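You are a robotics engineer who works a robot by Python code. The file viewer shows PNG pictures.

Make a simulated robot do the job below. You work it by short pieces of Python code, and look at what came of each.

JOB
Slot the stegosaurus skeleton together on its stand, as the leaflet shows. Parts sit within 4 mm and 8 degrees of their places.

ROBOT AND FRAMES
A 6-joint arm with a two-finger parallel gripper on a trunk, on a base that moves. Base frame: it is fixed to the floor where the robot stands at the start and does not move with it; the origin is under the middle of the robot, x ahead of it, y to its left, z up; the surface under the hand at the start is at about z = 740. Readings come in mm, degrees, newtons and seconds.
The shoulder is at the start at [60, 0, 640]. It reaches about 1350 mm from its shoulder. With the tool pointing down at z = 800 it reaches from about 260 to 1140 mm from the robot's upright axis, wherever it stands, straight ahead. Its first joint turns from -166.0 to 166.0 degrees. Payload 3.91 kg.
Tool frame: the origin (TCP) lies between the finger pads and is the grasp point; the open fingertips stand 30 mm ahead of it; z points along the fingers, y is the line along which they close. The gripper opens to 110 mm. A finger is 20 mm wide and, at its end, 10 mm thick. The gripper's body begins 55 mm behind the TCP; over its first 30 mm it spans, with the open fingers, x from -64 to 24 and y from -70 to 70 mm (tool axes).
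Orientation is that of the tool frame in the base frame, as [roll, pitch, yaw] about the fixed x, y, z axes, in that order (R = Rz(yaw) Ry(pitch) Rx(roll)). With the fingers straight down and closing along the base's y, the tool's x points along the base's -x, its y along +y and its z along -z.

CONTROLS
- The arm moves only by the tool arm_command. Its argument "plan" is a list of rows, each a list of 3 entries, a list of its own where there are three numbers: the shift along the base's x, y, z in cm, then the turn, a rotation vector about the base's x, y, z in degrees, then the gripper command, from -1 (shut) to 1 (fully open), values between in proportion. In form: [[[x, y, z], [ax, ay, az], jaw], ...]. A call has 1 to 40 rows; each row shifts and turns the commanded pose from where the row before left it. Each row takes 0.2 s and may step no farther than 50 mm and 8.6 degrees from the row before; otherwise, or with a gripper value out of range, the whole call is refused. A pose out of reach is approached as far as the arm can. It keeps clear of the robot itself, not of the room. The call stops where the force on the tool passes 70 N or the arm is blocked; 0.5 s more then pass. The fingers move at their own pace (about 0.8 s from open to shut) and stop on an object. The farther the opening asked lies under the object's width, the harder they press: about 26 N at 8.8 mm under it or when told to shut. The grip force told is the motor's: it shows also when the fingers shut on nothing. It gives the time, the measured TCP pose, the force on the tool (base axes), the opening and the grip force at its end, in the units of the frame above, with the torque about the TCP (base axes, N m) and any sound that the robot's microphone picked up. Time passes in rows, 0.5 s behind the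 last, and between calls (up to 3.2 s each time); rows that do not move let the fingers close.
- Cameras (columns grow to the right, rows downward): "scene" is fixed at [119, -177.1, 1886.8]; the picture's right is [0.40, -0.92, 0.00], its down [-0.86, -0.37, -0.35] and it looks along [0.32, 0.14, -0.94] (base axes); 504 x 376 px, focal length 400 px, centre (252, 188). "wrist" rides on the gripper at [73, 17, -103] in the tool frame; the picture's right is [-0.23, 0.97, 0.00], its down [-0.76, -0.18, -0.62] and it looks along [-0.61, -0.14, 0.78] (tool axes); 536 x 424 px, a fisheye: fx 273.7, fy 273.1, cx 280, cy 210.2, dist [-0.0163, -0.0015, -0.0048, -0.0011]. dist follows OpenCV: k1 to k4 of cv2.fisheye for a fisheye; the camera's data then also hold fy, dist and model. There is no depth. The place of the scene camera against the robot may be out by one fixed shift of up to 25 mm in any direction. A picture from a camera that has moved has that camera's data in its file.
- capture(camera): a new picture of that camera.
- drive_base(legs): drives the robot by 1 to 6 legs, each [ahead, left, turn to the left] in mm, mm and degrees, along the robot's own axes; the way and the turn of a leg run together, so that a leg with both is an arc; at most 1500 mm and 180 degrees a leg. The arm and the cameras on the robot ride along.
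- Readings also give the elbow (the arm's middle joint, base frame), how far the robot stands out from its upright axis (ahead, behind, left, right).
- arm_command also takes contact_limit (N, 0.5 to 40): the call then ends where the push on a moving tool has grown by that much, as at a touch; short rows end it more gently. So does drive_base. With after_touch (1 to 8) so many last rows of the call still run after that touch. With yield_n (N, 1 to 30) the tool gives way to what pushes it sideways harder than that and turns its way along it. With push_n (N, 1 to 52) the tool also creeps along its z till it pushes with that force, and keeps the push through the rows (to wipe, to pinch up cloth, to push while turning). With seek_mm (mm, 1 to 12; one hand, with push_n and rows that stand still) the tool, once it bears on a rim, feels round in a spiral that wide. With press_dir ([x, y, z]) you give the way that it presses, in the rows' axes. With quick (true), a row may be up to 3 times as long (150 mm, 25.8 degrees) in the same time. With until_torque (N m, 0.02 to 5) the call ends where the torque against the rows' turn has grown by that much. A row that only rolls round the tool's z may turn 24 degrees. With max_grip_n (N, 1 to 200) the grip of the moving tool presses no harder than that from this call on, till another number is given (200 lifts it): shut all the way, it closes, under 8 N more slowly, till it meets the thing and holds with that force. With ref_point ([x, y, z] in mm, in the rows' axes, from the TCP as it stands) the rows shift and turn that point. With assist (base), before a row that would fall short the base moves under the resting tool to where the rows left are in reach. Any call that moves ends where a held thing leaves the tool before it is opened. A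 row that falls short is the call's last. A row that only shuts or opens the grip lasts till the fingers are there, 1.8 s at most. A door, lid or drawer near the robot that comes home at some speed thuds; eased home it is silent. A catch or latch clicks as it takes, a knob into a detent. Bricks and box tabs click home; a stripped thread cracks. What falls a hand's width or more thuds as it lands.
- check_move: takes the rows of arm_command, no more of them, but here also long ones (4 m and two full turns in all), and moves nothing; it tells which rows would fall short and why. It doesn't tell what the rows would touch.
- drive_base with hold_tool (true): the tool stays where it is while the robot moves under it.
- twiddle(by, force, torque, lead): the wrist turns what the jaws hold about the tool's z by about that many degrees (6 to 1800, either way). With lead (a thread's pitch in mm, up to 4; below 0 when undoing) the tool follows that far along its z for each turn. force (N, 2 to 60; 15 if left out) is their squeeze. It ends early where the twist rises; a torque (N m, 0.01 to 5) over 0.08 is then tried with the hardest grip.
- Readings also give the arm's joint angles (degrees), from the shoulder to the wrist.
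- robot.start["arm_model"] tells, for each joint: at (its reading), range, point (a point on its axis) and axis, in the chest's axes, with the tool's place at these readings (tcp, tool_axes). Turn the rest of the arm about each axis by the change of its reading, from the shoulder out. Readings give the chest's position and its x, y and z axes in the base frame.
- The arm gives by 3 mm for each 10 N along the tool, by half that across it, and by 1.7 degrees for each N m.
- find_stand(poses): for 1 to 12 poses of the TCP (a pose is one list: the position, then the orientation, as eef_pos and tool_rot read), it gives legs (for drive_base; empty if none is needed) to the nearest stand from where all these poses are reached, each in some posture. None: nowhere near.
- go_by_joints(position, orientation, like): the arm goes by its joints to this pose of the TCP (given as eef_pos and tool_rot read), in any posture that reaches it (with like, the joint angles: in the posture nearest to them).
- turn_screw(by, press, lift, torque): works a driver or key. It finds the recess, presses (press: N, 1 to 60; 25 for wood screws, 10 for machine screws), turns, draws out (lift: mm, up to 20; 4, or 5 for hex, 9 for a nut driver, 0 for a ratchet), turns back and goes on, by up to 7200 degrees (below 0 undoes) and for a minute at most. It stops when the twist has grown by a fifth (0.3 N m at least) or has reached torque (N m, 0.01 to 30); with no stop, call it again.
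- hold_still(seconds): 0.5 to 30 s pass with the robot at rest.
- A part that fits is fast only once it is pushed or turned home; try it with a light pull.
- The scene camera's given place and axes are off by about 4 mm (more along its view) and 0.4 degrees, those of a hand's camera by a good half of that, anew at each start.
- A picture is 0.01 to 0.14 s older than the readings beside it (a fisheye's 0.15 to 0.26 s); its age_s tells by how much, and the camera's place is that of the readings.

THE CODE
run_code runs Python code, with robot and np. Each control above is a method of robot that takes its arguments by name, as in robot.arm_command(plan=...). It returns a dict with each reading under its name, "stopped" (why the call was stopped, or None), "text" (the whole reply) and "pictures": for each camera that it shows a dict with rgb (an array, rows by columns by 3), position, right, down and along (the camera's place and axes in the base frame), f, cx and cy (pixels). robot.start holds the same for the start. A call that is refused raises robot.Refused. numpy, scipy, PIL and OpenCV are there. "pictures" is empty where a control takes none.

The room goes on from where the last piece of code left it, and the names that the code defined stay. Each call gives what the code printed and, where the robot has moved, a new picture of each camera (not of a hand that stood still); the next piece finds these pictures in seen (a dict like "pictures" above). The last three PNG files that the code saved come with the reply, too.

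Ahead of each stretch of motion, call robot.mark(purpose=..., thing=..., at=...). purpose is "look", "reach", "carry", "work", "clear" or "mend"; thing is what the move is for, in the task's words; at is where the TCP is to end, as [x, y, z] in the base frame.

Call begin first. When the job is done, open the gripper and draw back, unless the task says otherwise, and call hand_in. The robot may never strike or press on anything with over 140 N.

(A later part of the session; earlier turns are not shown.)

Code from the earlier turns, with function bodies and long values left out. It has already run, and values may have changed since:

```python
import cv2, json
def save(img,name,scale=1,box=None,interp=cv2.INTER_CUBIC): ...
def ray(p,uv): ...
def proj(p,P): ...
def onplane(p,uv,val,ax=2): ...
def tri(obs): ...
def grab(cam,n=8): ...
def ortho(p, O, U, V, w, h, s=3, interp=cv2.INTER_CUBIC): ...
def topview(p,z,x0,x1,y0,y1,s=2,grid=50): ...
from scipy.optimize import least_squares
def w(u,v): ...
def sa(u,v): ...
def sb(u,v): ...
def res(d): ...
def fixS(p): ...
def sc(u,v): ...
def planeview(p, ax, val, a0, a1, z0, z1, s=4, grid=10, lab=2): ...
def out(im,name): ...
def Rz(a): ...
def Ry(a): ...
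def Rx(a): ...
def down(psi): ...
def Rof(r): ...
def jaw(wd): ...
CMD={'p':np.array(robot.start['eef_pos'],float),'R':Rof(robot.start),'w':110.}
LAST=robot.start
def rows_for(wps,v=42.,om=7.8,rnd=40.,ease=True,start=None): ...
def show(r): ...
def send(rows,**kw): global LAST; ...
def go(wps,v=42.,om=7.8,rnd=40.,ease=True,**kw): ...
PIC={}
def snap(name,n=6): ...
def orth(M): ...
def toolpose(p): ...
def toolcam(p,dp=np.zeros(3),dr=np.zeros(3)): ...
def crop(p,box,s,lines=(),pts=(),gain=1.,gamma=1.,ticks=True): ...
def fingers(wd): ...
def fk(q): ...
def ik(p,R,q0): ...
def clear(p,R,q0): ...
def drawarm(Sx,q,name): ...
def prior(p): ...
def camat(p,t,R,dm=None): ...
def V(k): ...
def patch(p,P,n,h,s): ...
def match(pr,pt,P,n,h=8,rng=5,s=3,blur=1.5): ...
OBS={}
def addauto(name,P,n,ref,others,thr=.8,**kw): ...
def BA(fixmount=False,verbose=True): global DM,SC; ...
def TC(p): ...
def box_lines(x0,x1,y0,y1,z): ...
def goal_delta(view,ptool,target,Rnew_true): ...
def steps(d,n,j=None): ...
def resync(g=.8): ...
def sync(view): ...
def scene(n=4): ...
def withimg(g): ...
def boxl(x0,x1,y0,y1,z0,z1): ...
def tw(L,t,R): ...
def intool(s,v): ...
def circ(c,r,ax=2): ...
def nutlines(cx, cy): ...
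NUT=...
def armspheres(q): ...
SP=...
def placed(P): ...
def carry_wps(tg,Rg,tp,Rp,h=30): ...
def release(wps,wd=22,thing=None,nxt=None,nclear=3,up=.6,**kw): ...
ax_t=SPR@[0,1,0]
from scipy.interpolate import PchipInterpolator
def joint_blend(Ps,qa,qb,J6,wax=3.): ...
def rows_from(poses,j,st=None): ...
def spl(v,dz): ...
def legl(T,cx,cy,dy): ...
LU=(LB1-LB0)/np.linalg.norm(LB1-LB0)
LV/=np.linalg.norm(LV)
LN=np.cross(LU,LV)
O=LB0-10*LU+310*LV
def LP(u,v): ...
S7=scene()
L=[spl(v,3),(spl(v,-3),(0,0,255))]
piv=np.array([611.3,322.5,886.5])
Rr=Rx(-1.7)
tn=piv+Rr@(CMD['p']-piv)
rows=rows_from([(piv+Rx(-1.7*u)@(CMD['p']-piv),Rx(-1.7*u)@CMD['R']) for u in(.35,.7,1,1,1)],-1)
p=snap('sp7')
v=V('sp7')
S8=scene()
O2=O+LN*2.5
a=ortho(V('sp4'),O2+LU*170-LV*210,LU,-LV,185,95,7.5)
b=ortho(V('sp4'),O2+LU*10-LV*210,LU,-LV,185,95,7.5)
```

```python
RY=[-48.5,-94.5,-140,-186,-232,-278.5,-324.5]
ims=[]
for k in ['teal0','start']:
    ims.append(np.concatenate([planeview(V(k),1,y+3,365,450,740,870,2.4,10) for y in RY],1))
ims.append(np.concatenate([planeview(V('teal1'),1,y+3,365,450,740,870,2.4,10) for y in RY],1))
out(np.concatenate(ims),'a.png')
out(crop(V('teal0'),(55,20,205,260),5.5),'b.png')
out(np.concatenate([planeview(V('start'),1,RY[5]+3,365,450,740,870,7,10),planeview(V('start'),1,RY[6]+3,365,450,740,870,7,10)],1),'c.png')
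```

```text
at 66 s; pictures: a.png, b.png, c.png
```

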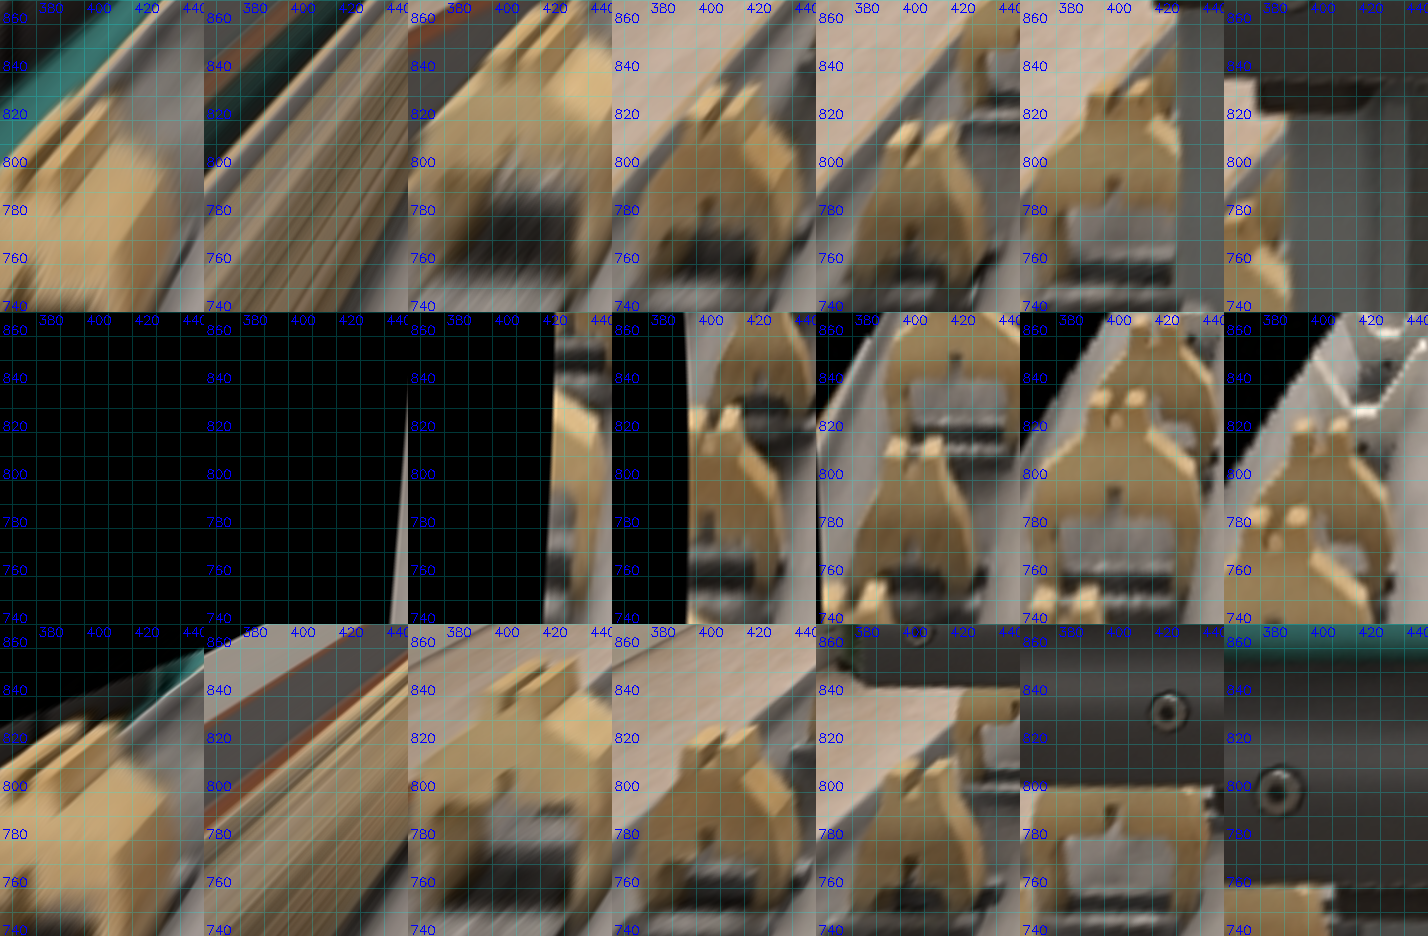

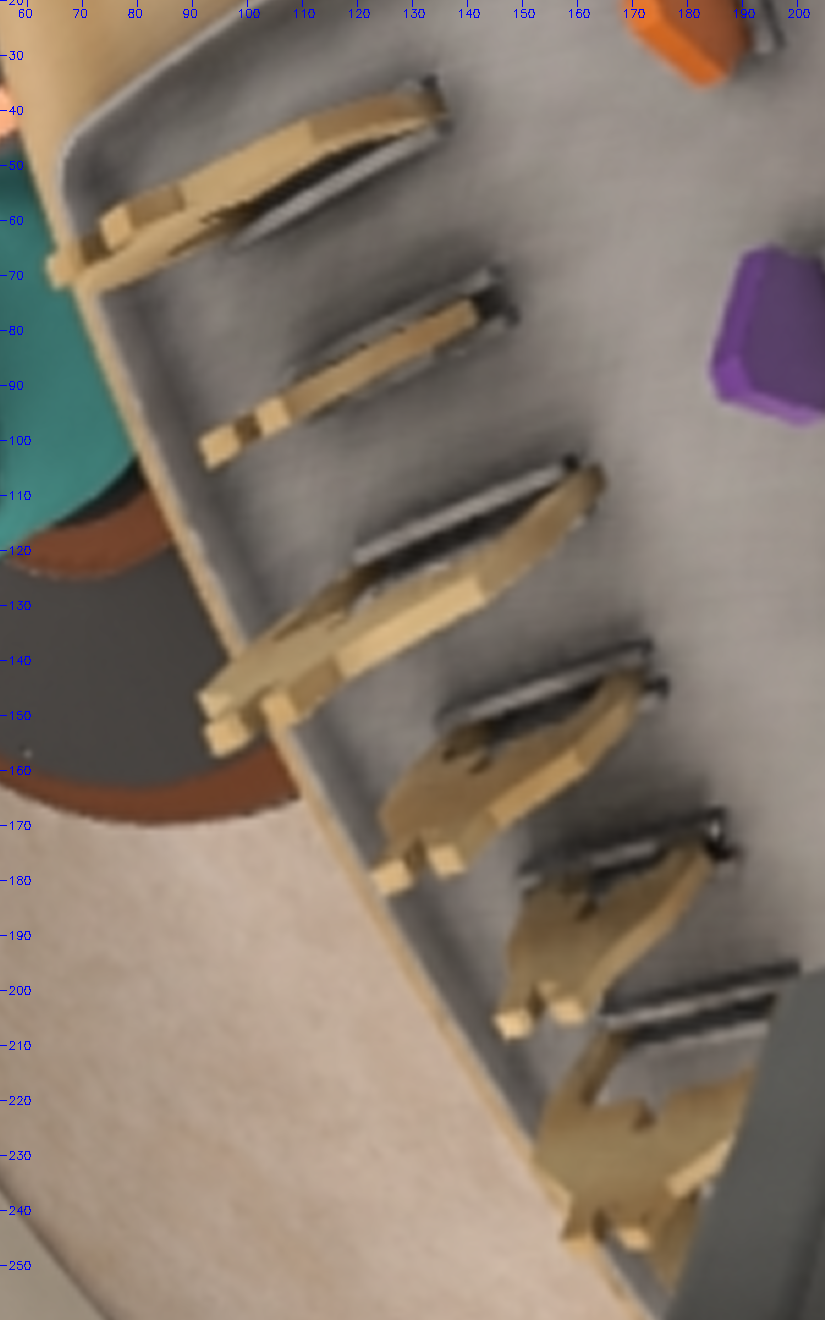

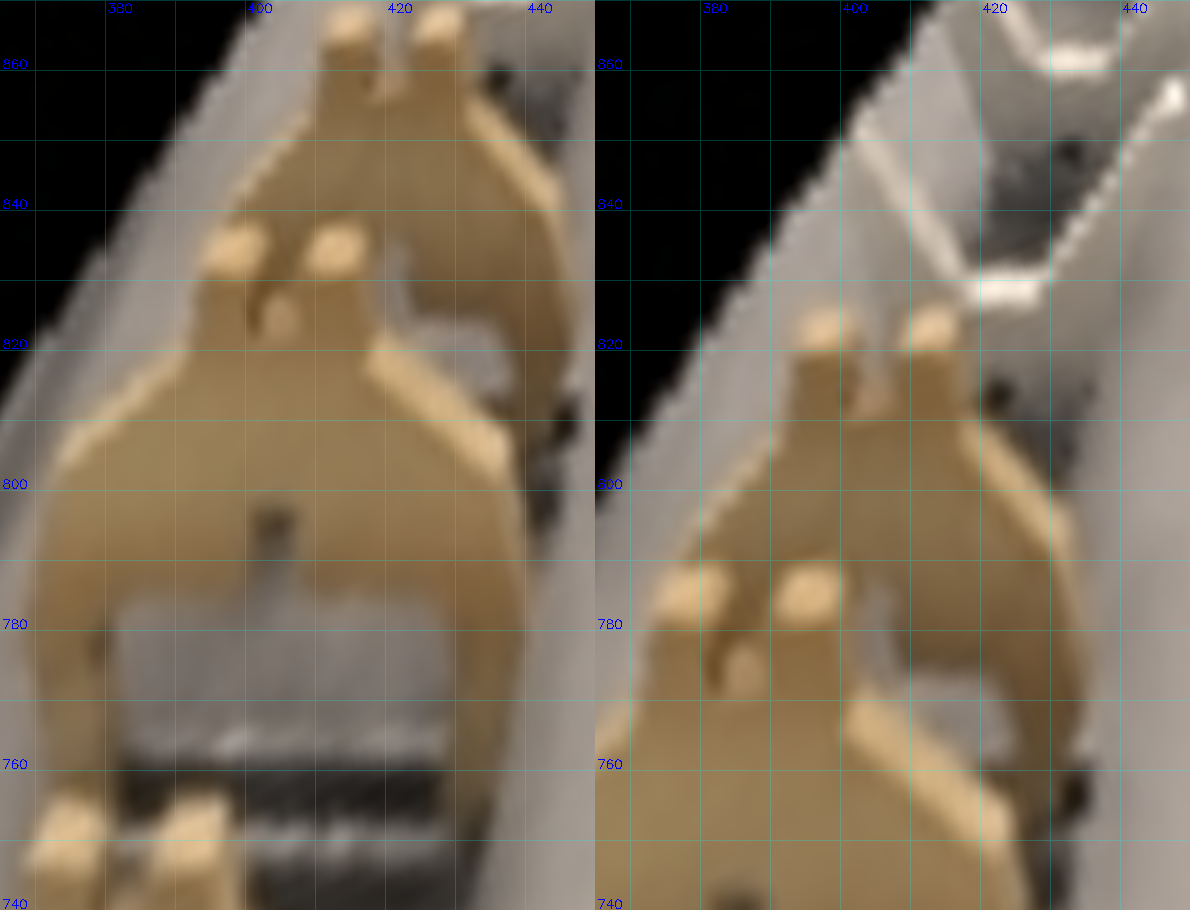

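```python
RT=[831,809,843,820,809,831,820]
for i,y in enumerate(RY):
    res_=[]
    for dx in(-8,8):
        P=np.array([404.5+dx,y,RT[i]]);obs=[]
        for k in['teal0','teal1','start','green0','sp0']:
            v=V(k);uv=proj(v,P);
            if not(6<uv[0]<530 and 6<uv[1]<250): continue
            g=cv2.GaussianBlur(v['f32'][...,0]+v['f32'][...,1]*.0,(0,0),1.2);u0,v0=int(round(uv[0])),int(round(uv[1]));w_=g[v0-3:v0+4,u0-3:u0+4]
            wt=np.clip(w_-(w_.max()-18),0,None);yy,xx=np.mgrid[-3:4,-3:4]
            if w_.max()>190: obs.append((k,(u0+(wt*xx).sum()/wt.sum(),v0+(wt*yy).sum()/wt.sum())))
        if len(obs)>1:
            P,e=tri([(V(k),uv) for k,uv in obs]);res_.append((P.round(1).tolist(),[k for k,_ in obs],round(float(np.abs(e).max()),1)))
    print(i,res_)
def wrist_blend(Ps,qa,qb,U):
    out_=[];q=qa.copy()
    for p,u in zip(Ps,U):
        wq=qa[4:]+(qb[4:]-qa[4:])*u
        s=least_squares(lambda x:fk(np.r_[x[0],x[1],0,x[2],wq])[0]-p,q[[0,1,3]]);x=s.x;q=np.r_[x[0],x[1],0,x[2],wq];out_.append(q)
    return np.array(out_)
sync('sp7');c=CMD['p'].copy();tzz=CMD['R'][:,2]
b1=c-25*tzz+[0,0,7]
ret=[(c-9*tzz+[0,0,2],CMD['R']),(c-21*tzz+[0,0,5],CMD['R']),(b1+[-2,-2,14],CMD['R'])]
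qa=ik(ret[-1][0],CMD['R'],LAST['joint angles']);tgt=np.array([404.5,-140,897]);qb=ik(tgt+[0,0,25],down(0),[22,-25,0,128,0,75,-22]);print(LAST['joint angles'],qa,qb)
_,ps=rows_for([([563,240,965],None,None),([500,40,985],None,None),([415,-120,960],None,None),(tgt+[0,0,25],None,None)],start=dict(p=ret[-1][0],R=CMD['R'],w=56),rnd=45,v=24,ease=False)
Ps=np.array([p for p,_,_ in ps]);s_=np.arange(1,len(Ps)+1)/len(Ps)
QS=wrist_blend(Ps,qa,qb,PchipInterpolator([0,.08,.2,.85,1],[0,.02,.14,.92,1])(s_))
poses=ret+[fk(q)[:2] for q in QS]+[(tgt+[0,0,h],down(0)) for h in(9,0)]
js=[jaw(56)]*6+[jaw(26)]*(len(poses)-6)
rowsR=steps([0,0,0],1,jaw(56))+rows_from(poses,js)
for q,rw in zip(QS,rowsR[4:]):
    t,R,_,_=fk(q);d=min(np.linalg.norm(c_-np.array(a))-b-r for c_,r,n in armspheres(q) for a,b in NUT)
    print(t,q,round(np.linalg.norm(rw[0])*10),round(np.linalg.norm(rw[1]),1),'tip',t+R@[0,0,30],round(d))
print(len(rowsR),robot.check_move(plan=rowsR)['text'])
```

```text
0 [([395.1, -49.2, 828.4], ['teal0', 'teal1'], 0.4), ([409.1, -49.2, 827.4], ['teal0', 'teal1'], 0.2)]
1 [([394.8, -94.7, 806.1], ['teal0', 'teal1'], 0.2), ([407.6, -94.9, 803.6], ['teal0', 'teal1'], 0.1)]
2 [([395.5, -141.0, 840.1], ['teal0', 'teal1'], 0.0), ([408.6, -141.6, 838.3], ['teal0', 'teal1'], 0.1)]
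3 [([392.5, -188.8, 815.0], ['teal0', 'teal1'], 0.3), ([411.5, -186.5, 819.0], ['teal0', 'teal1', 'start'], 0.4)]
4 [([395.4, -233.1, 807.8], ['teal0', 'green0'], 0.5), ([411.4, -232.6, 808.3], ['teal0', 'start', 'green0'], 0.7)]
5 [([395.7, -279.8, 831.5], ['teal0', 'green0'], 0.8)]
6 [([396.0, -324.9, 821.3], ['start', 'green0'], 0.2)]
[-33.2, -5.5, 0.0, 142.7, 26.4, -53.7, 88.3] [-34.3  -9.4   0.  143.8  28.7 -51.4  85.8] [ 22.1 -21.1   0.  124.6   0.   76.4 -22.1]
[565.2 248.8 917.1] [-33.8 -11.2   0.  143.   28.4 -50.4  85. ] 23 1.5 tip [594.4 255.1 919.5] 65
[564.  244.  939.2] [-33.1 -13.1   0.  142.1  27.9 -48.2  83.1] 23 1.5 tip [593.1 250.5 942. ] 70
[561.1 234.4 955.7] [-31.5 -15.6   0.  141.4  26.8 -43.   78.7] 19 4.6 tip [590.2 241.4 957.7] 78
[556.4 219.  965.6] [-29.2 -18.4   0.  141.   25.2 -36.2  72.9] 19 7.0 tip [585.4 226.6 966. ] 91
[549.9 198.3 969.2] [-26.4 -21.1   0.  141.   23.8 -29.7  67.5] 22 6.9 tip [578.8 206.  968. ] 110
[542.9 176.3 971.4] [-23.4 -23.6   0.  140.9  22.3 -22.9  61.7] 23 7.4 tip [571.8 183.9 968.3] 131
[536.  154.3 973.6] [-20.1 -25.9   0.  140.4  20.6 -15.6  55.6] 23 8.0 tip [564.6 161.8 968.4] 152
[529.1 132.3 975.8] [-16.8 -27.8   0.  139.6  18.9  -7.9  49.1] 23 8.5 tip [557.3 139.4 968.4] 175
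[522.1 110.3 978. ] [-13.4 -29.3   0.  138.4  17.1  -0.1  42.5] 23 8.8 tip [549.7 116.9 968.2] 198
[515.2  88.3 980.2] [-10.  -30.4   0.  136.9  15.4   7.9  35.7] 23 9.0 tip [542.   94.1 967.9] 223
[508.   66.4 982. ] [ -6.7 -31.    0.  135.2  13.6  16.   28.9] 23 9.1 tip [533.6  71.4 967.1] 248
[499.9  45.  982.5] [ -3.6 -31.3   0.  133.4  11.8  23.9  22.3] 23 9.1 tip [524.   49.  965.1] 274
[490.7  24.  981.6] [ -0.7 -31.1   0.  131.7  10.1  31.6  15.8] 23 8.9 tip [513.   27.  961.7] 296
[480.6   3.5 979.3] [  2.1 -30.7   0.  130.    8.4  39.    9.5] 23 8.6 tip [500.6   5.5 957.1] 312
[469.8 -16.8 976.1] [  4.8 -30.    0.  128.5   6.8  46.    3.6] 23 8.1 tip [487.4 -15.7 951.9] 329
[459.1 -37.1 973. ] [  7.5 -29.1   0.  127.2   5.4  52.4  -1.8] 23 7.5 tip [474.  -36.8 947. ] 346
[448.3 -57.3 969.8] [ 10.2 -28.1   0.  125.9   4.1  58.2  -6.7] 23 6.7 tip [460.6 -57.7 942.4] 365
[437.5 -77.6 966.6] [ 13.  -27.1   0.  125.    3.   63.2 -10.9] 23 5.7 tip [447.3 -78.5 938.3] 384
[426.8 -97.9 963.5] [ 15.9 -26.1   0.  124.2   2.   67.4 -14.4] 23 4.7 tip [434.2 -99.  934.4] 404
[ 417.  -116.2  957. ] [ 18.6 -24.9   0.  123.8   1.2  70.9 -17.4] 22 4.4 tip [ 422.3 -117.4  927.5] 422
[ 410.  -129.5  941.9] [ 20.6 -23.2   0.  124.    0.6  73.9 -19.9] 21 5.1 tip [ 412.7 -130.2  912. ] 436
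[ 404.5 -140.   922. ] [ 22.1 -21.1   0.  124.6   0.   76.4 -22.1] 23 5.3 tip [ 404.5 -140.   892. ] 449
28 every row is in reach
at 66 s; pictures: scene, wrist
```

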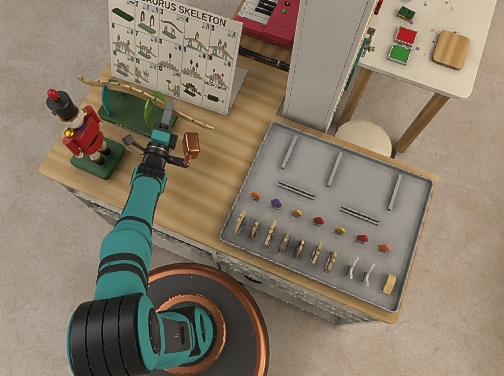

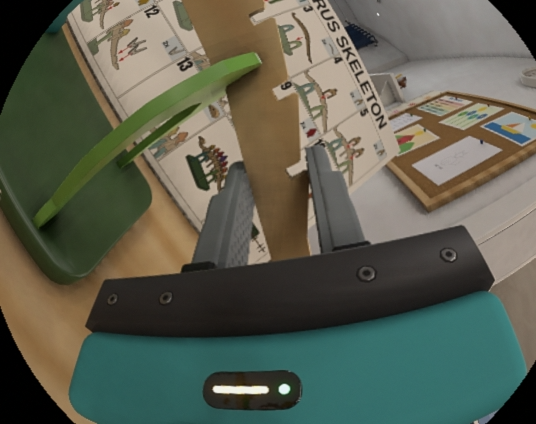

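```python
tgt=np.array([404,-140.5,893]);qb=ik(tgt+[0,0,25],down(0),qb)
_,ps=rows_for([([563,240,965],None,None),([500,40,985],None,None),([415,-120,958],None,None),(tgt+[0,0,25],None,None)],start=dict(p=ret[-1][0],R=CMD['R'],w=56),rnd=45,v=21,ease=False)
Ps=np.array([p for p,_,_ in ps]);s_=np.arange(1,len(Ps)+1)/len(Ps)
QS=wrist_blend(Ps,qa,qb,PchipInterpolator([0,.08,.2,.85,1],[0,.02,.14,.92,1])(s_))
poses=ret+[fk(q)[:2] for q in QS]+[(tgt+[0,0,h],down(0)) for h in(9,0)]
js=[jaw(56)]*6+[jaw(26)]*(len(poses)-6)
rowsR=steps([0,0,0],1,jaw(56))+rows_from(poses,js)
assert max(np.linalg.norm(r_[1]) for r_ in rowsR)<8.55
print(robot.check_move(plan=rowsR)['text'])
robot.mark(purpose='clear',thing='spine',at=ret[-1][0].tolist())
r=send(rowsR[:4]);p=snap('spfree',4)
assert r['stopped'] is None
robot.mark(purpose='reach',thing='longest rib',at=tgt.tolist())
r=send(rowsR[4:]);print(r['joint angles'])
p=snap('C0');v=V('C0');print(v['t'])
out(crop(p,(0,0,536,300),2.7),'a.png')
out(crop(PIC['spfree'],(0,0,536,300),2.7),'b.png')
```

```text
every row is in reach
t 67.7 pos [565.8, 252.3, 893.2] err [-0.4 -0.6 -1.2] rerr [-0.47, -0.08, -0.01] F [-0.6, 0.3, -1.0] M [0.01, 0.02, 0.01] w 56.1 g 0.1 stop None
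    ["joints allow a turn about the tool's z of: [80.0, -250.0]"]
t 74.0 pos [404.3, -140.7, 893.3] err [ 0.3 -0.2  0.3] rerr [0.1, 0.1, 0.8] F [0.3, 0.2, 0.1] M [0.01, -0.01, 0.02] w 26.4 g 0.1 stop None
    ["joints allow a turn about the tool's z of: [190.0, -150.0]"]
[22.4, -20.7, 0.0, 127.3, 0.1, 73.5, -23.1]
[ 404.7 -140.5  893.4]
at 74 s; pictures: scene, wrist, a.png, b.png
```

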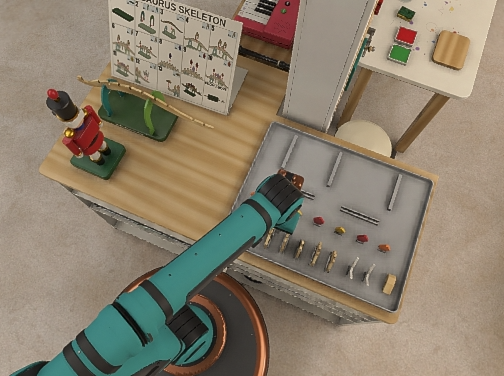

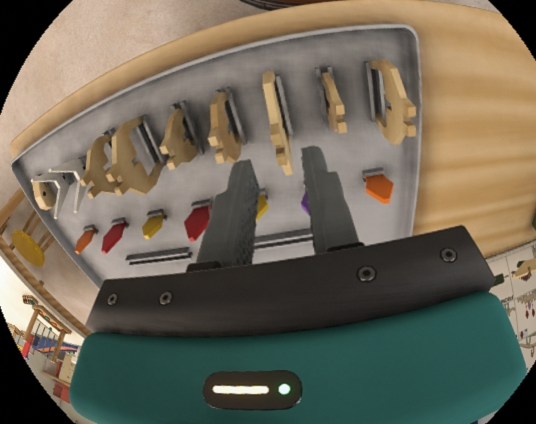

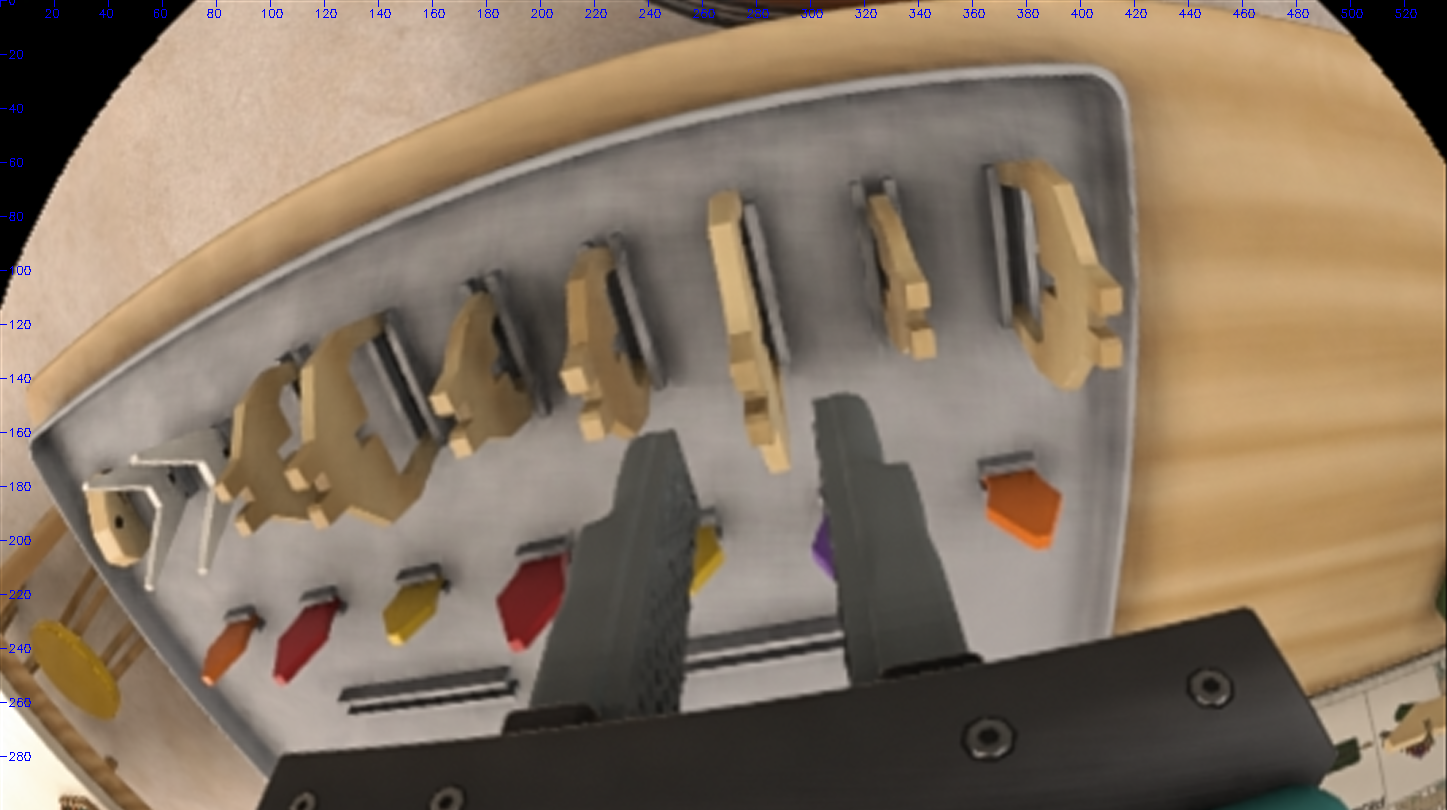

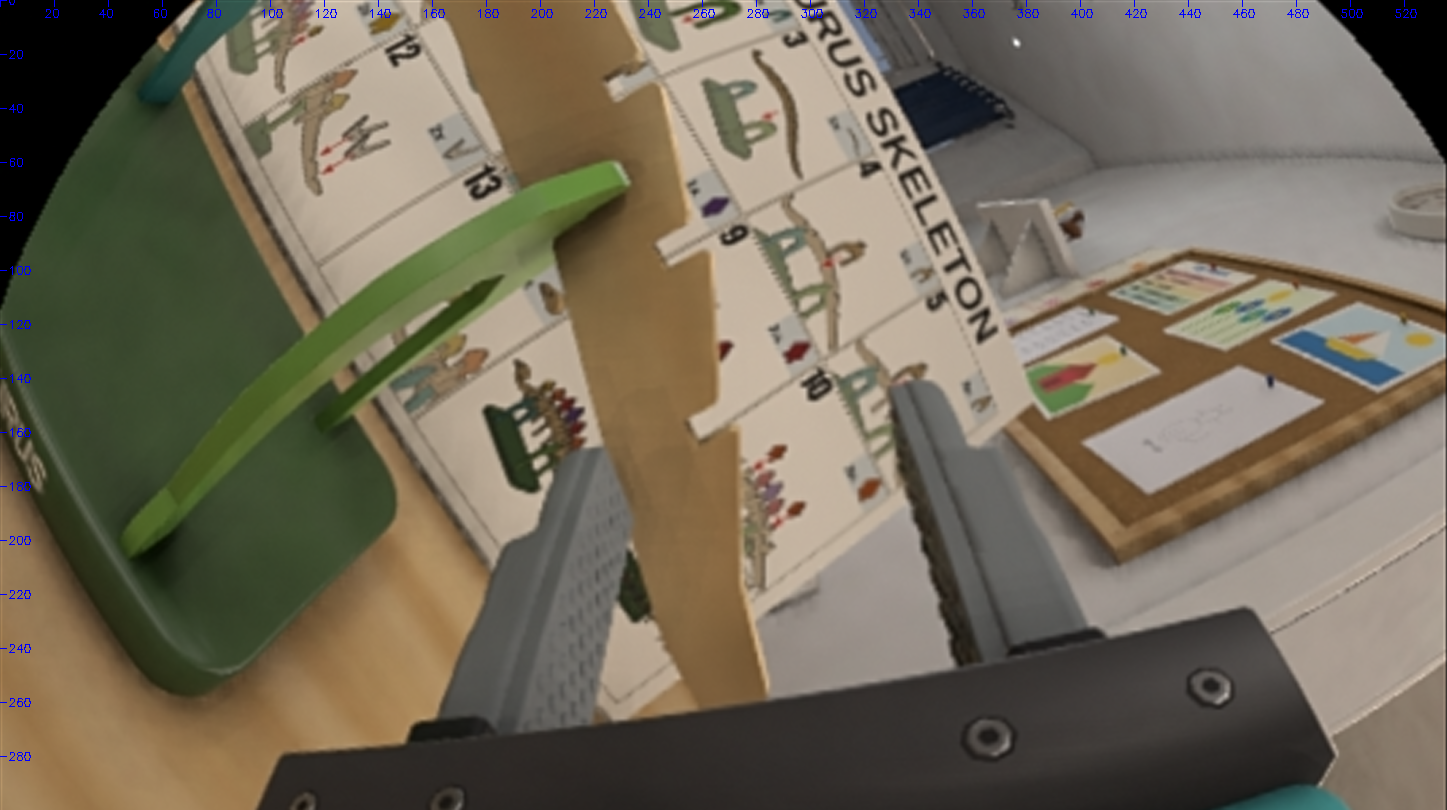

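```python
out(crop(v,(260,85,430,180),8.5),'a.png')
out(crop(v,(20,125,240,225),6.5),'b.png')
out(np.concatenate([crop(V('teal1'),(5,80,185,265),4.2),crop(V('green0'),(50,30,230,215),4.2)],1),'c.png')
```

```text
at 74 s; pictures: a.png, b.png, c.png
```

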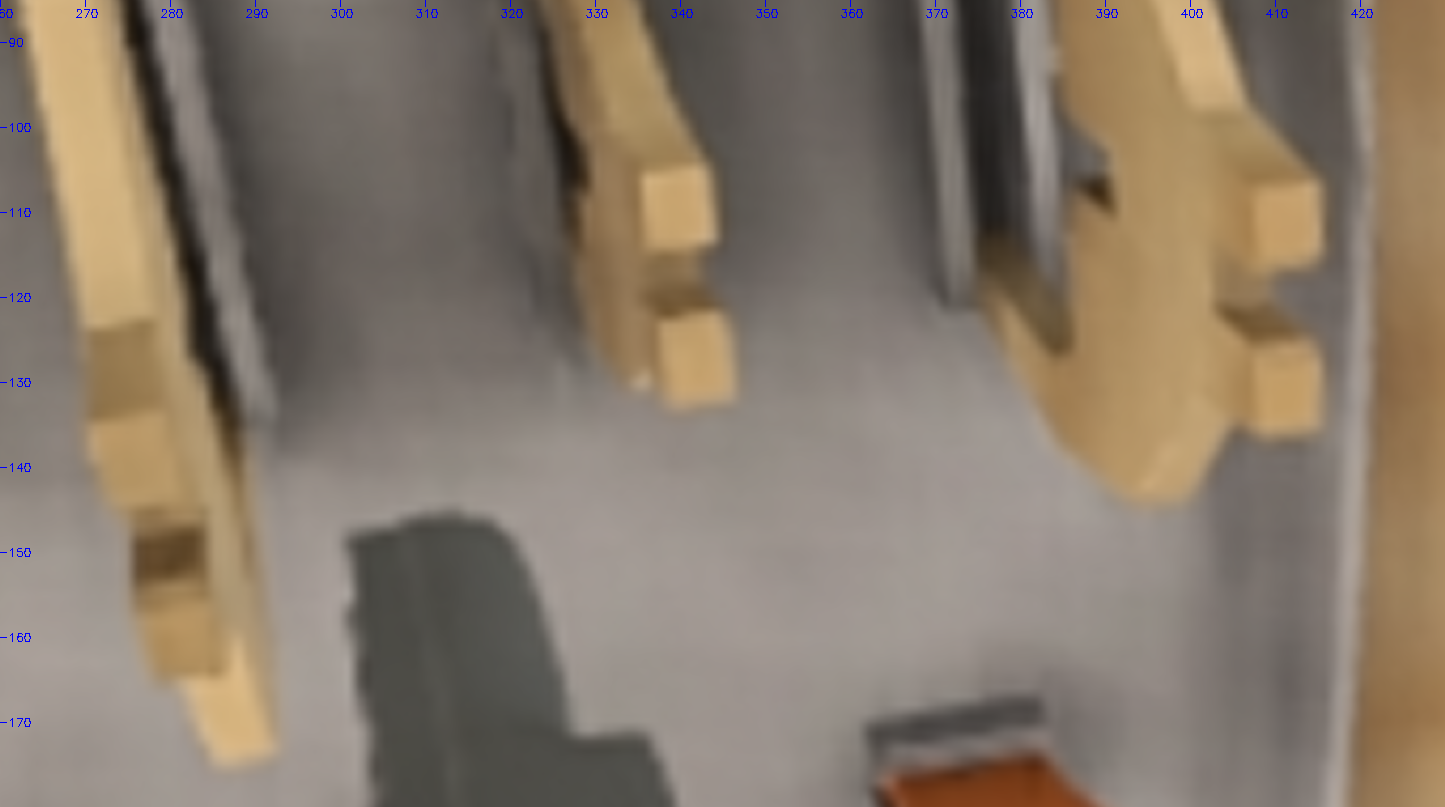

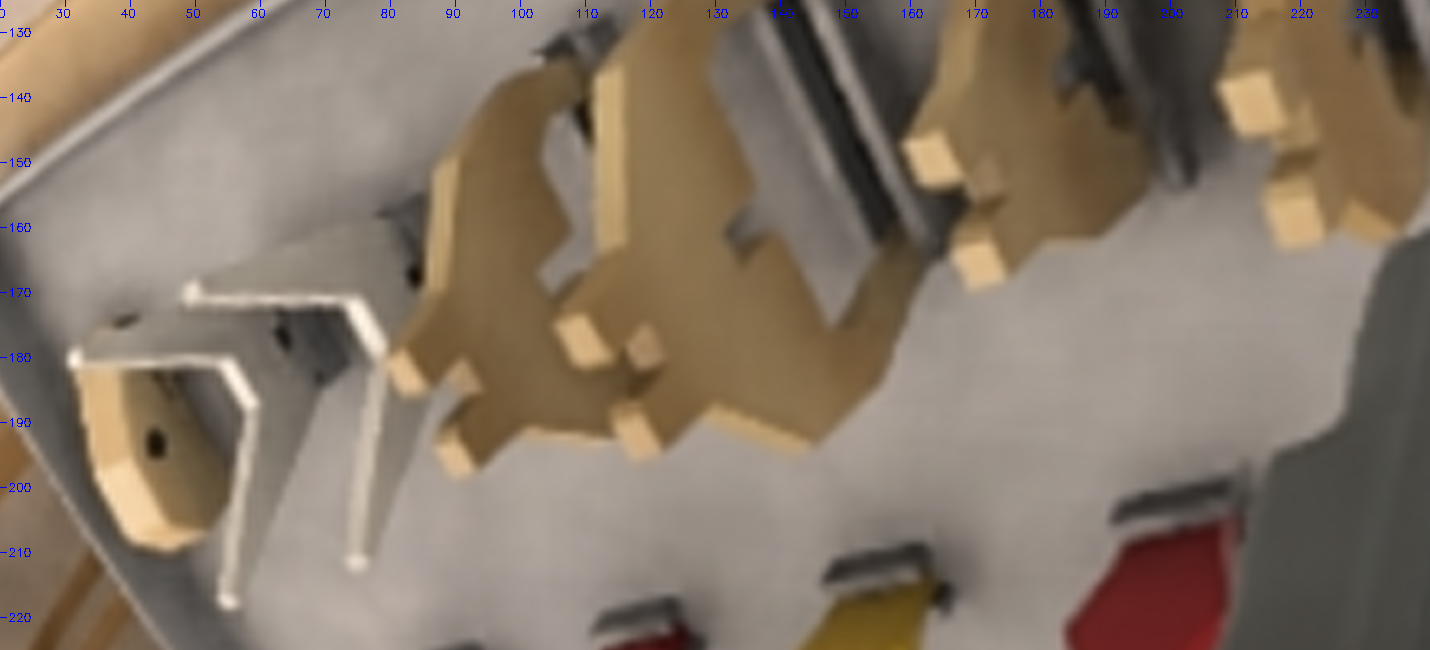

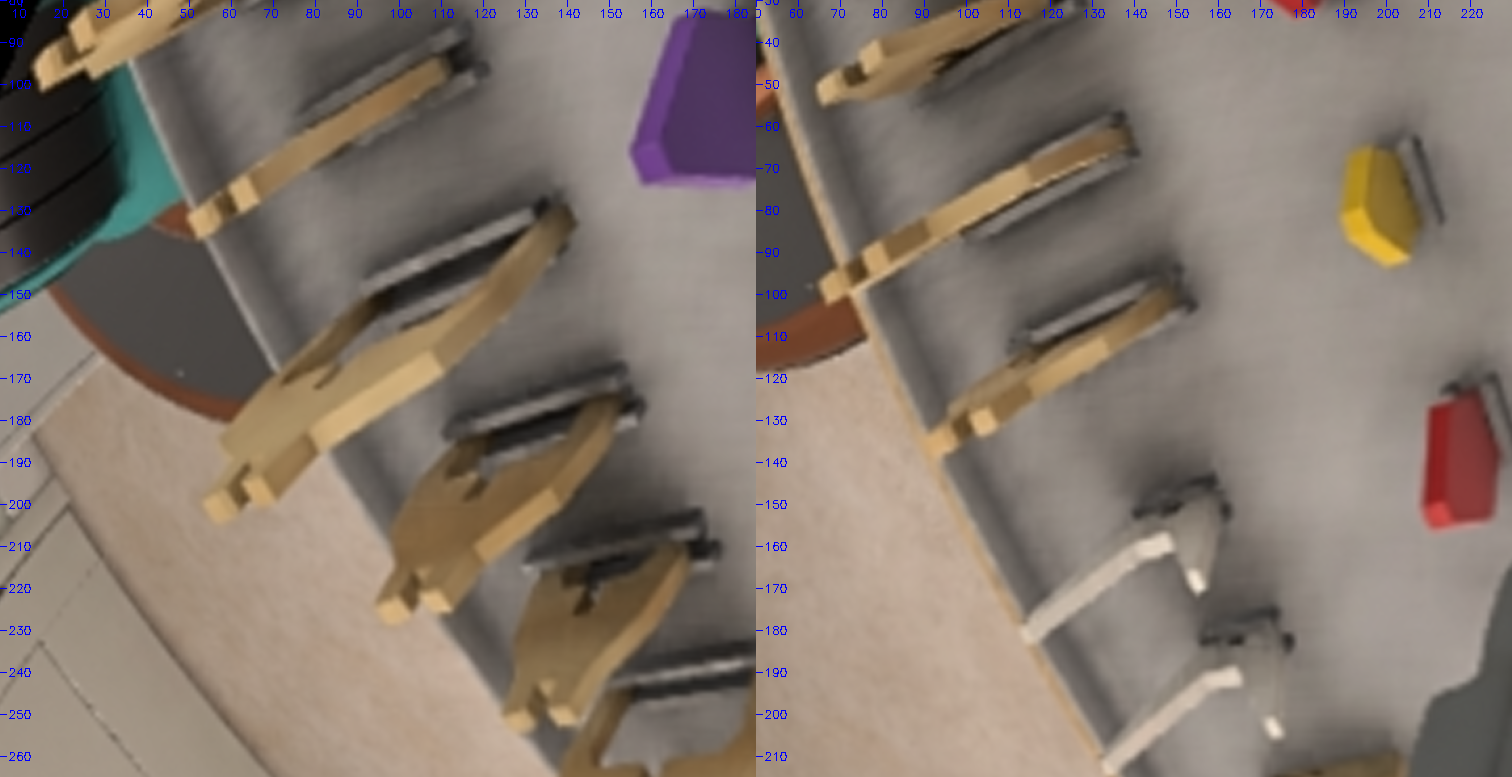

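```python
RO={'A':{'C0':[(411.3,111.3),(411.3,130.8)],'teal0':[(66.3,68.7),(76.5,61.3)]},
'B':{'C0':[(339.8,109.3),(342,127.3)],'teal0':[(94.7,101.3),(104.7,95.3)],'teal1':[(53.7,132.5),(63.3,125.3)]},
'C':{'C0':[(275.3,139),(280.7,160)],'teal0':[(95.8,154),(106.3,149)],'teal1':[(57,200.7),(66.5,196.8)]},
'D':{'C0':[(212.7,141),(219,158.5)],'teal0':[(126,179.7),(136.3,176.3)],'teal1':[(98.7,225),(109,222.8)]},
'E':{'C0':[(163.5,149.7),(170.7,165.3)],'teal0':[(148.3,206),(158.3,203.5)],'teal1':[(128.5,250.7),(139.3,249.8)],'green0':[(67.7,51.3),(77.7,43.3)]},
'F':{'C0':[(109.8,177.5),(118,191.3)],'green0':[(68.3,98.5),(78.8,91.3)]},
'G':{'C0':[(82.5,182.5),(90.3,194.5)],'green0':[(93.3,135.3),(104,129.7)]},
'K1':{'C0':[(49.5,170),(75,211.5)],'green0':[(114.7,180.7),(154.7,168.3)]},
'K2':{'C0':[(31.5,180),(55.3,217.3)],'green0':[(133.5,212),(172.8,203)]}}
for n_,o in RO.items():
    for j in(0,1): OBS['rib%s%d'%(n_,j)]={k:uv[j] for k,uv in o.items()}
for k in['L7','L26','L25']: OBS.pop(k,None)
PT=BA()
RIB={}
for n_ in RO:
    a,b=PT['rib%s0'%n_],PT['rib%s1'%n_];RIB[n_]=(a+b)/2;print(n_,a,b,RIB[n_])
```

```text
mount [0.14, 0.52, 1.23, -0.12, -0.2, -0.2] scene [18.93, -18.22, -5.4, -0.35, -0.04, -0.12]
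C0 [0.19, -0.32, -0.59] [0.12, 0.07, 0.65] rms 0.12 18
green0 [-2.03, 2.69, -1.26] [-0.0, 0.08, -0.05] rms 0.11 13
green1 [1.15, -0.39, -1.97] [0.1, 0.12, -0.21] rms 0.05 8
green4 [-0.51, 0.56, -0.77] [-0.03, -0.06, 0.03] rms 0.28 9
sp0 [-0.64, -0.03, -0.49] [-0.29, -0.21, 0.4] rms 0.12 4
sp1 [-0.63, -0.22, 0.21] [0.46, 0.2, 0.03] rms 0.09 4
sp4 [-0.01, 0.46, 1.69] [0.45, -0.01, -0.09] rms 0.07 21
start [1.33, 0.65, -0.14] [0.02, -0.02, 0.07] rms 0.12 30
teal0 [-0.88, 0.92, -0.13] [0.12, 0.22, -0.04] rms 0.14 24
teal1 [-0.38, 1.16, 2.08] [-0.07, 0.26, -0.02] rms 0.17 19
teal3 [-1.57, 0.31, 1.07] [0.18, -0.0, -0.06] rms 0.1 14
teal4 [-1.17, -0.55, 2.79] [0.03, 0.14, -0.27] rms 0.11 14
teal5 [0.71, 0.05, 0.39] [-0.01, 0.13, -0.23] rms 0.06 2
teal7 [-0.09, -0.67, -0.23] [-0.11, 0.03, -0.17] rms 0.08 10
A [395.6 -48.6 830.4] [410.4 -48.4 829.8] [403.  -48.5 830.1]
B [395.9 -94.4 808.1] [410.5 -94.1 807.3] [403.2 -94.2 807.7]
C [ 395.9 -140.6  841.2] [ 410.9 -140.5  841.2] [ 403.4 -140.5  841.2]
D [ 396.4 -186.5  818.6] [ 411.  -186.6  818.6] [ 403.7 -186.6  818.6]
E [ 396.2 -232.5  807.5] [ 411.3 -232.3  807.7] [ 403.8 -232.4  807.6]
F [ 396.4 -278.3  830.2] [ 411.  -278.3  829.4] [ 403.7 -278.3  829.8]
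G [ 396.2 -323.7  819.5] [ 411.  -323.6  818.6] [ 403.6 -323.6  819. ]
K1 [ 375.  -384.8  800.6] [ 433.2 -384.9  801. ] [ 404.1 -384.9  800.8]
K2 [ 374.9 -430.7  800.6] [ 432.9 -430.5  800.8] [ 403.9 -430.6  800.7]
at 74 s; pictures: none, as the robot has not moved
```

```python
HN=np.array([611.3,322.8,886.5]);YAW=.3
def W(s,h,dx=0): return HN+Rz(YAW)@np.array([dx,s,h])
NOT={1:(171,-13),2:(133,3.2),3:(95,14),4:(57,20.5),5:(19,18.3),6:(-19,9.1),7:(-57,-5),8:(-133.3,-31.2),9:(-167.7,-35)}
def grip_at(t,R,name,wd=22,v=22):
    robot.mark(purpose='reach',thing=name,at=[float(a) for a in t])
    rows,ps=rows_for([(t+[0,0,min(18,(CMD['p'][2]-t[2])*.6)],R,None),(t,None,wd)],v=v)
    return send(rows+steps([0,0,0],1,-1))
def carry_to(t,R,name,lift=45,top=None,via=None):
    c=CMD['p'].copy();robot.mark(purpose='carry',thing=name,at=[float(a) for a in t])
    w=[(c+[0,0,lift],None,None),(via if via is not None else np.array([590,min(200,t[1]-90),top-10]),R,None),(np.array([t[0],t[1],top]),None,None),(t,None,None)]
    return go(w,rnd=30)
def spine_lines(dx):
    pts=[]
    for x,y in SP: pts.append((y+301.9,x-689))
    return np.array([W(s,h,dx) for s,h in pts])
def notch_lines(i,dx=-3):
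    s,h=NOT[i];d=9.7 if i<8 else 7.5
    return np.array([W(s+a,h+b,dx) for a,b in[(4.9,d),(3.2,d-1.7),(3.2,0),(-3.2,0),(-3.2,d-1.7),(-4.9,d)]])
sync('C0')
r=grip_at(RIB['C']+[0,0,15],down(0),'longest rib');p=snap('C1',4)
assert 4<r['width']<8
r=carry_to(W(*NOT[4])+[0,0,48.5+27],down(YAW),'longest rib',top=1055)
p=snap('C2');v=V('C2');print(v['t'])
out(crop(v,(0,0,536,300),2.7),'a.png')
out(crop(v,(170,90,390,220),6.5,[notch_lines(i) for i in range(1,8)]+[(notch_lines(i,3),(0,0,255)) for i in range(1,8)]),'b.png')
out(np.concatenate([crop(V('C1'),(235,60,315,230),6),crop(v,(235,60,315,230),6)],1),'c.png')
```

```text
t 75.7 pos [403.6, -140.0, 855.1] err [ 0.2  0.5 -1.1] rerr [-0.2, 0.2, 0.0] F [-0.3, -0.1, -0.8] M [-0.02, -0.02, 0.01] w 5.7 g 25.8 stop None
    ["joints allow a turn about the tool's z of: [190.0, -150.0]"]
t 80.9 pos [611.4, 380.6, 982.2] err [ 0.4  0.8 -0.3] rerr [-0.1, 0.1, -0.2] F [-1.1, -0.3, -0.6] M [0.0, 0.0, 0.01] w 5.7 g 25.9 stop None
    ["joints allow a turn about the tool's z of: [130.0, -200.0]"]
[611.8 380.9 982.3]
at 81 s; pictures: scene, wrist, a.png, b.png, c.png
```

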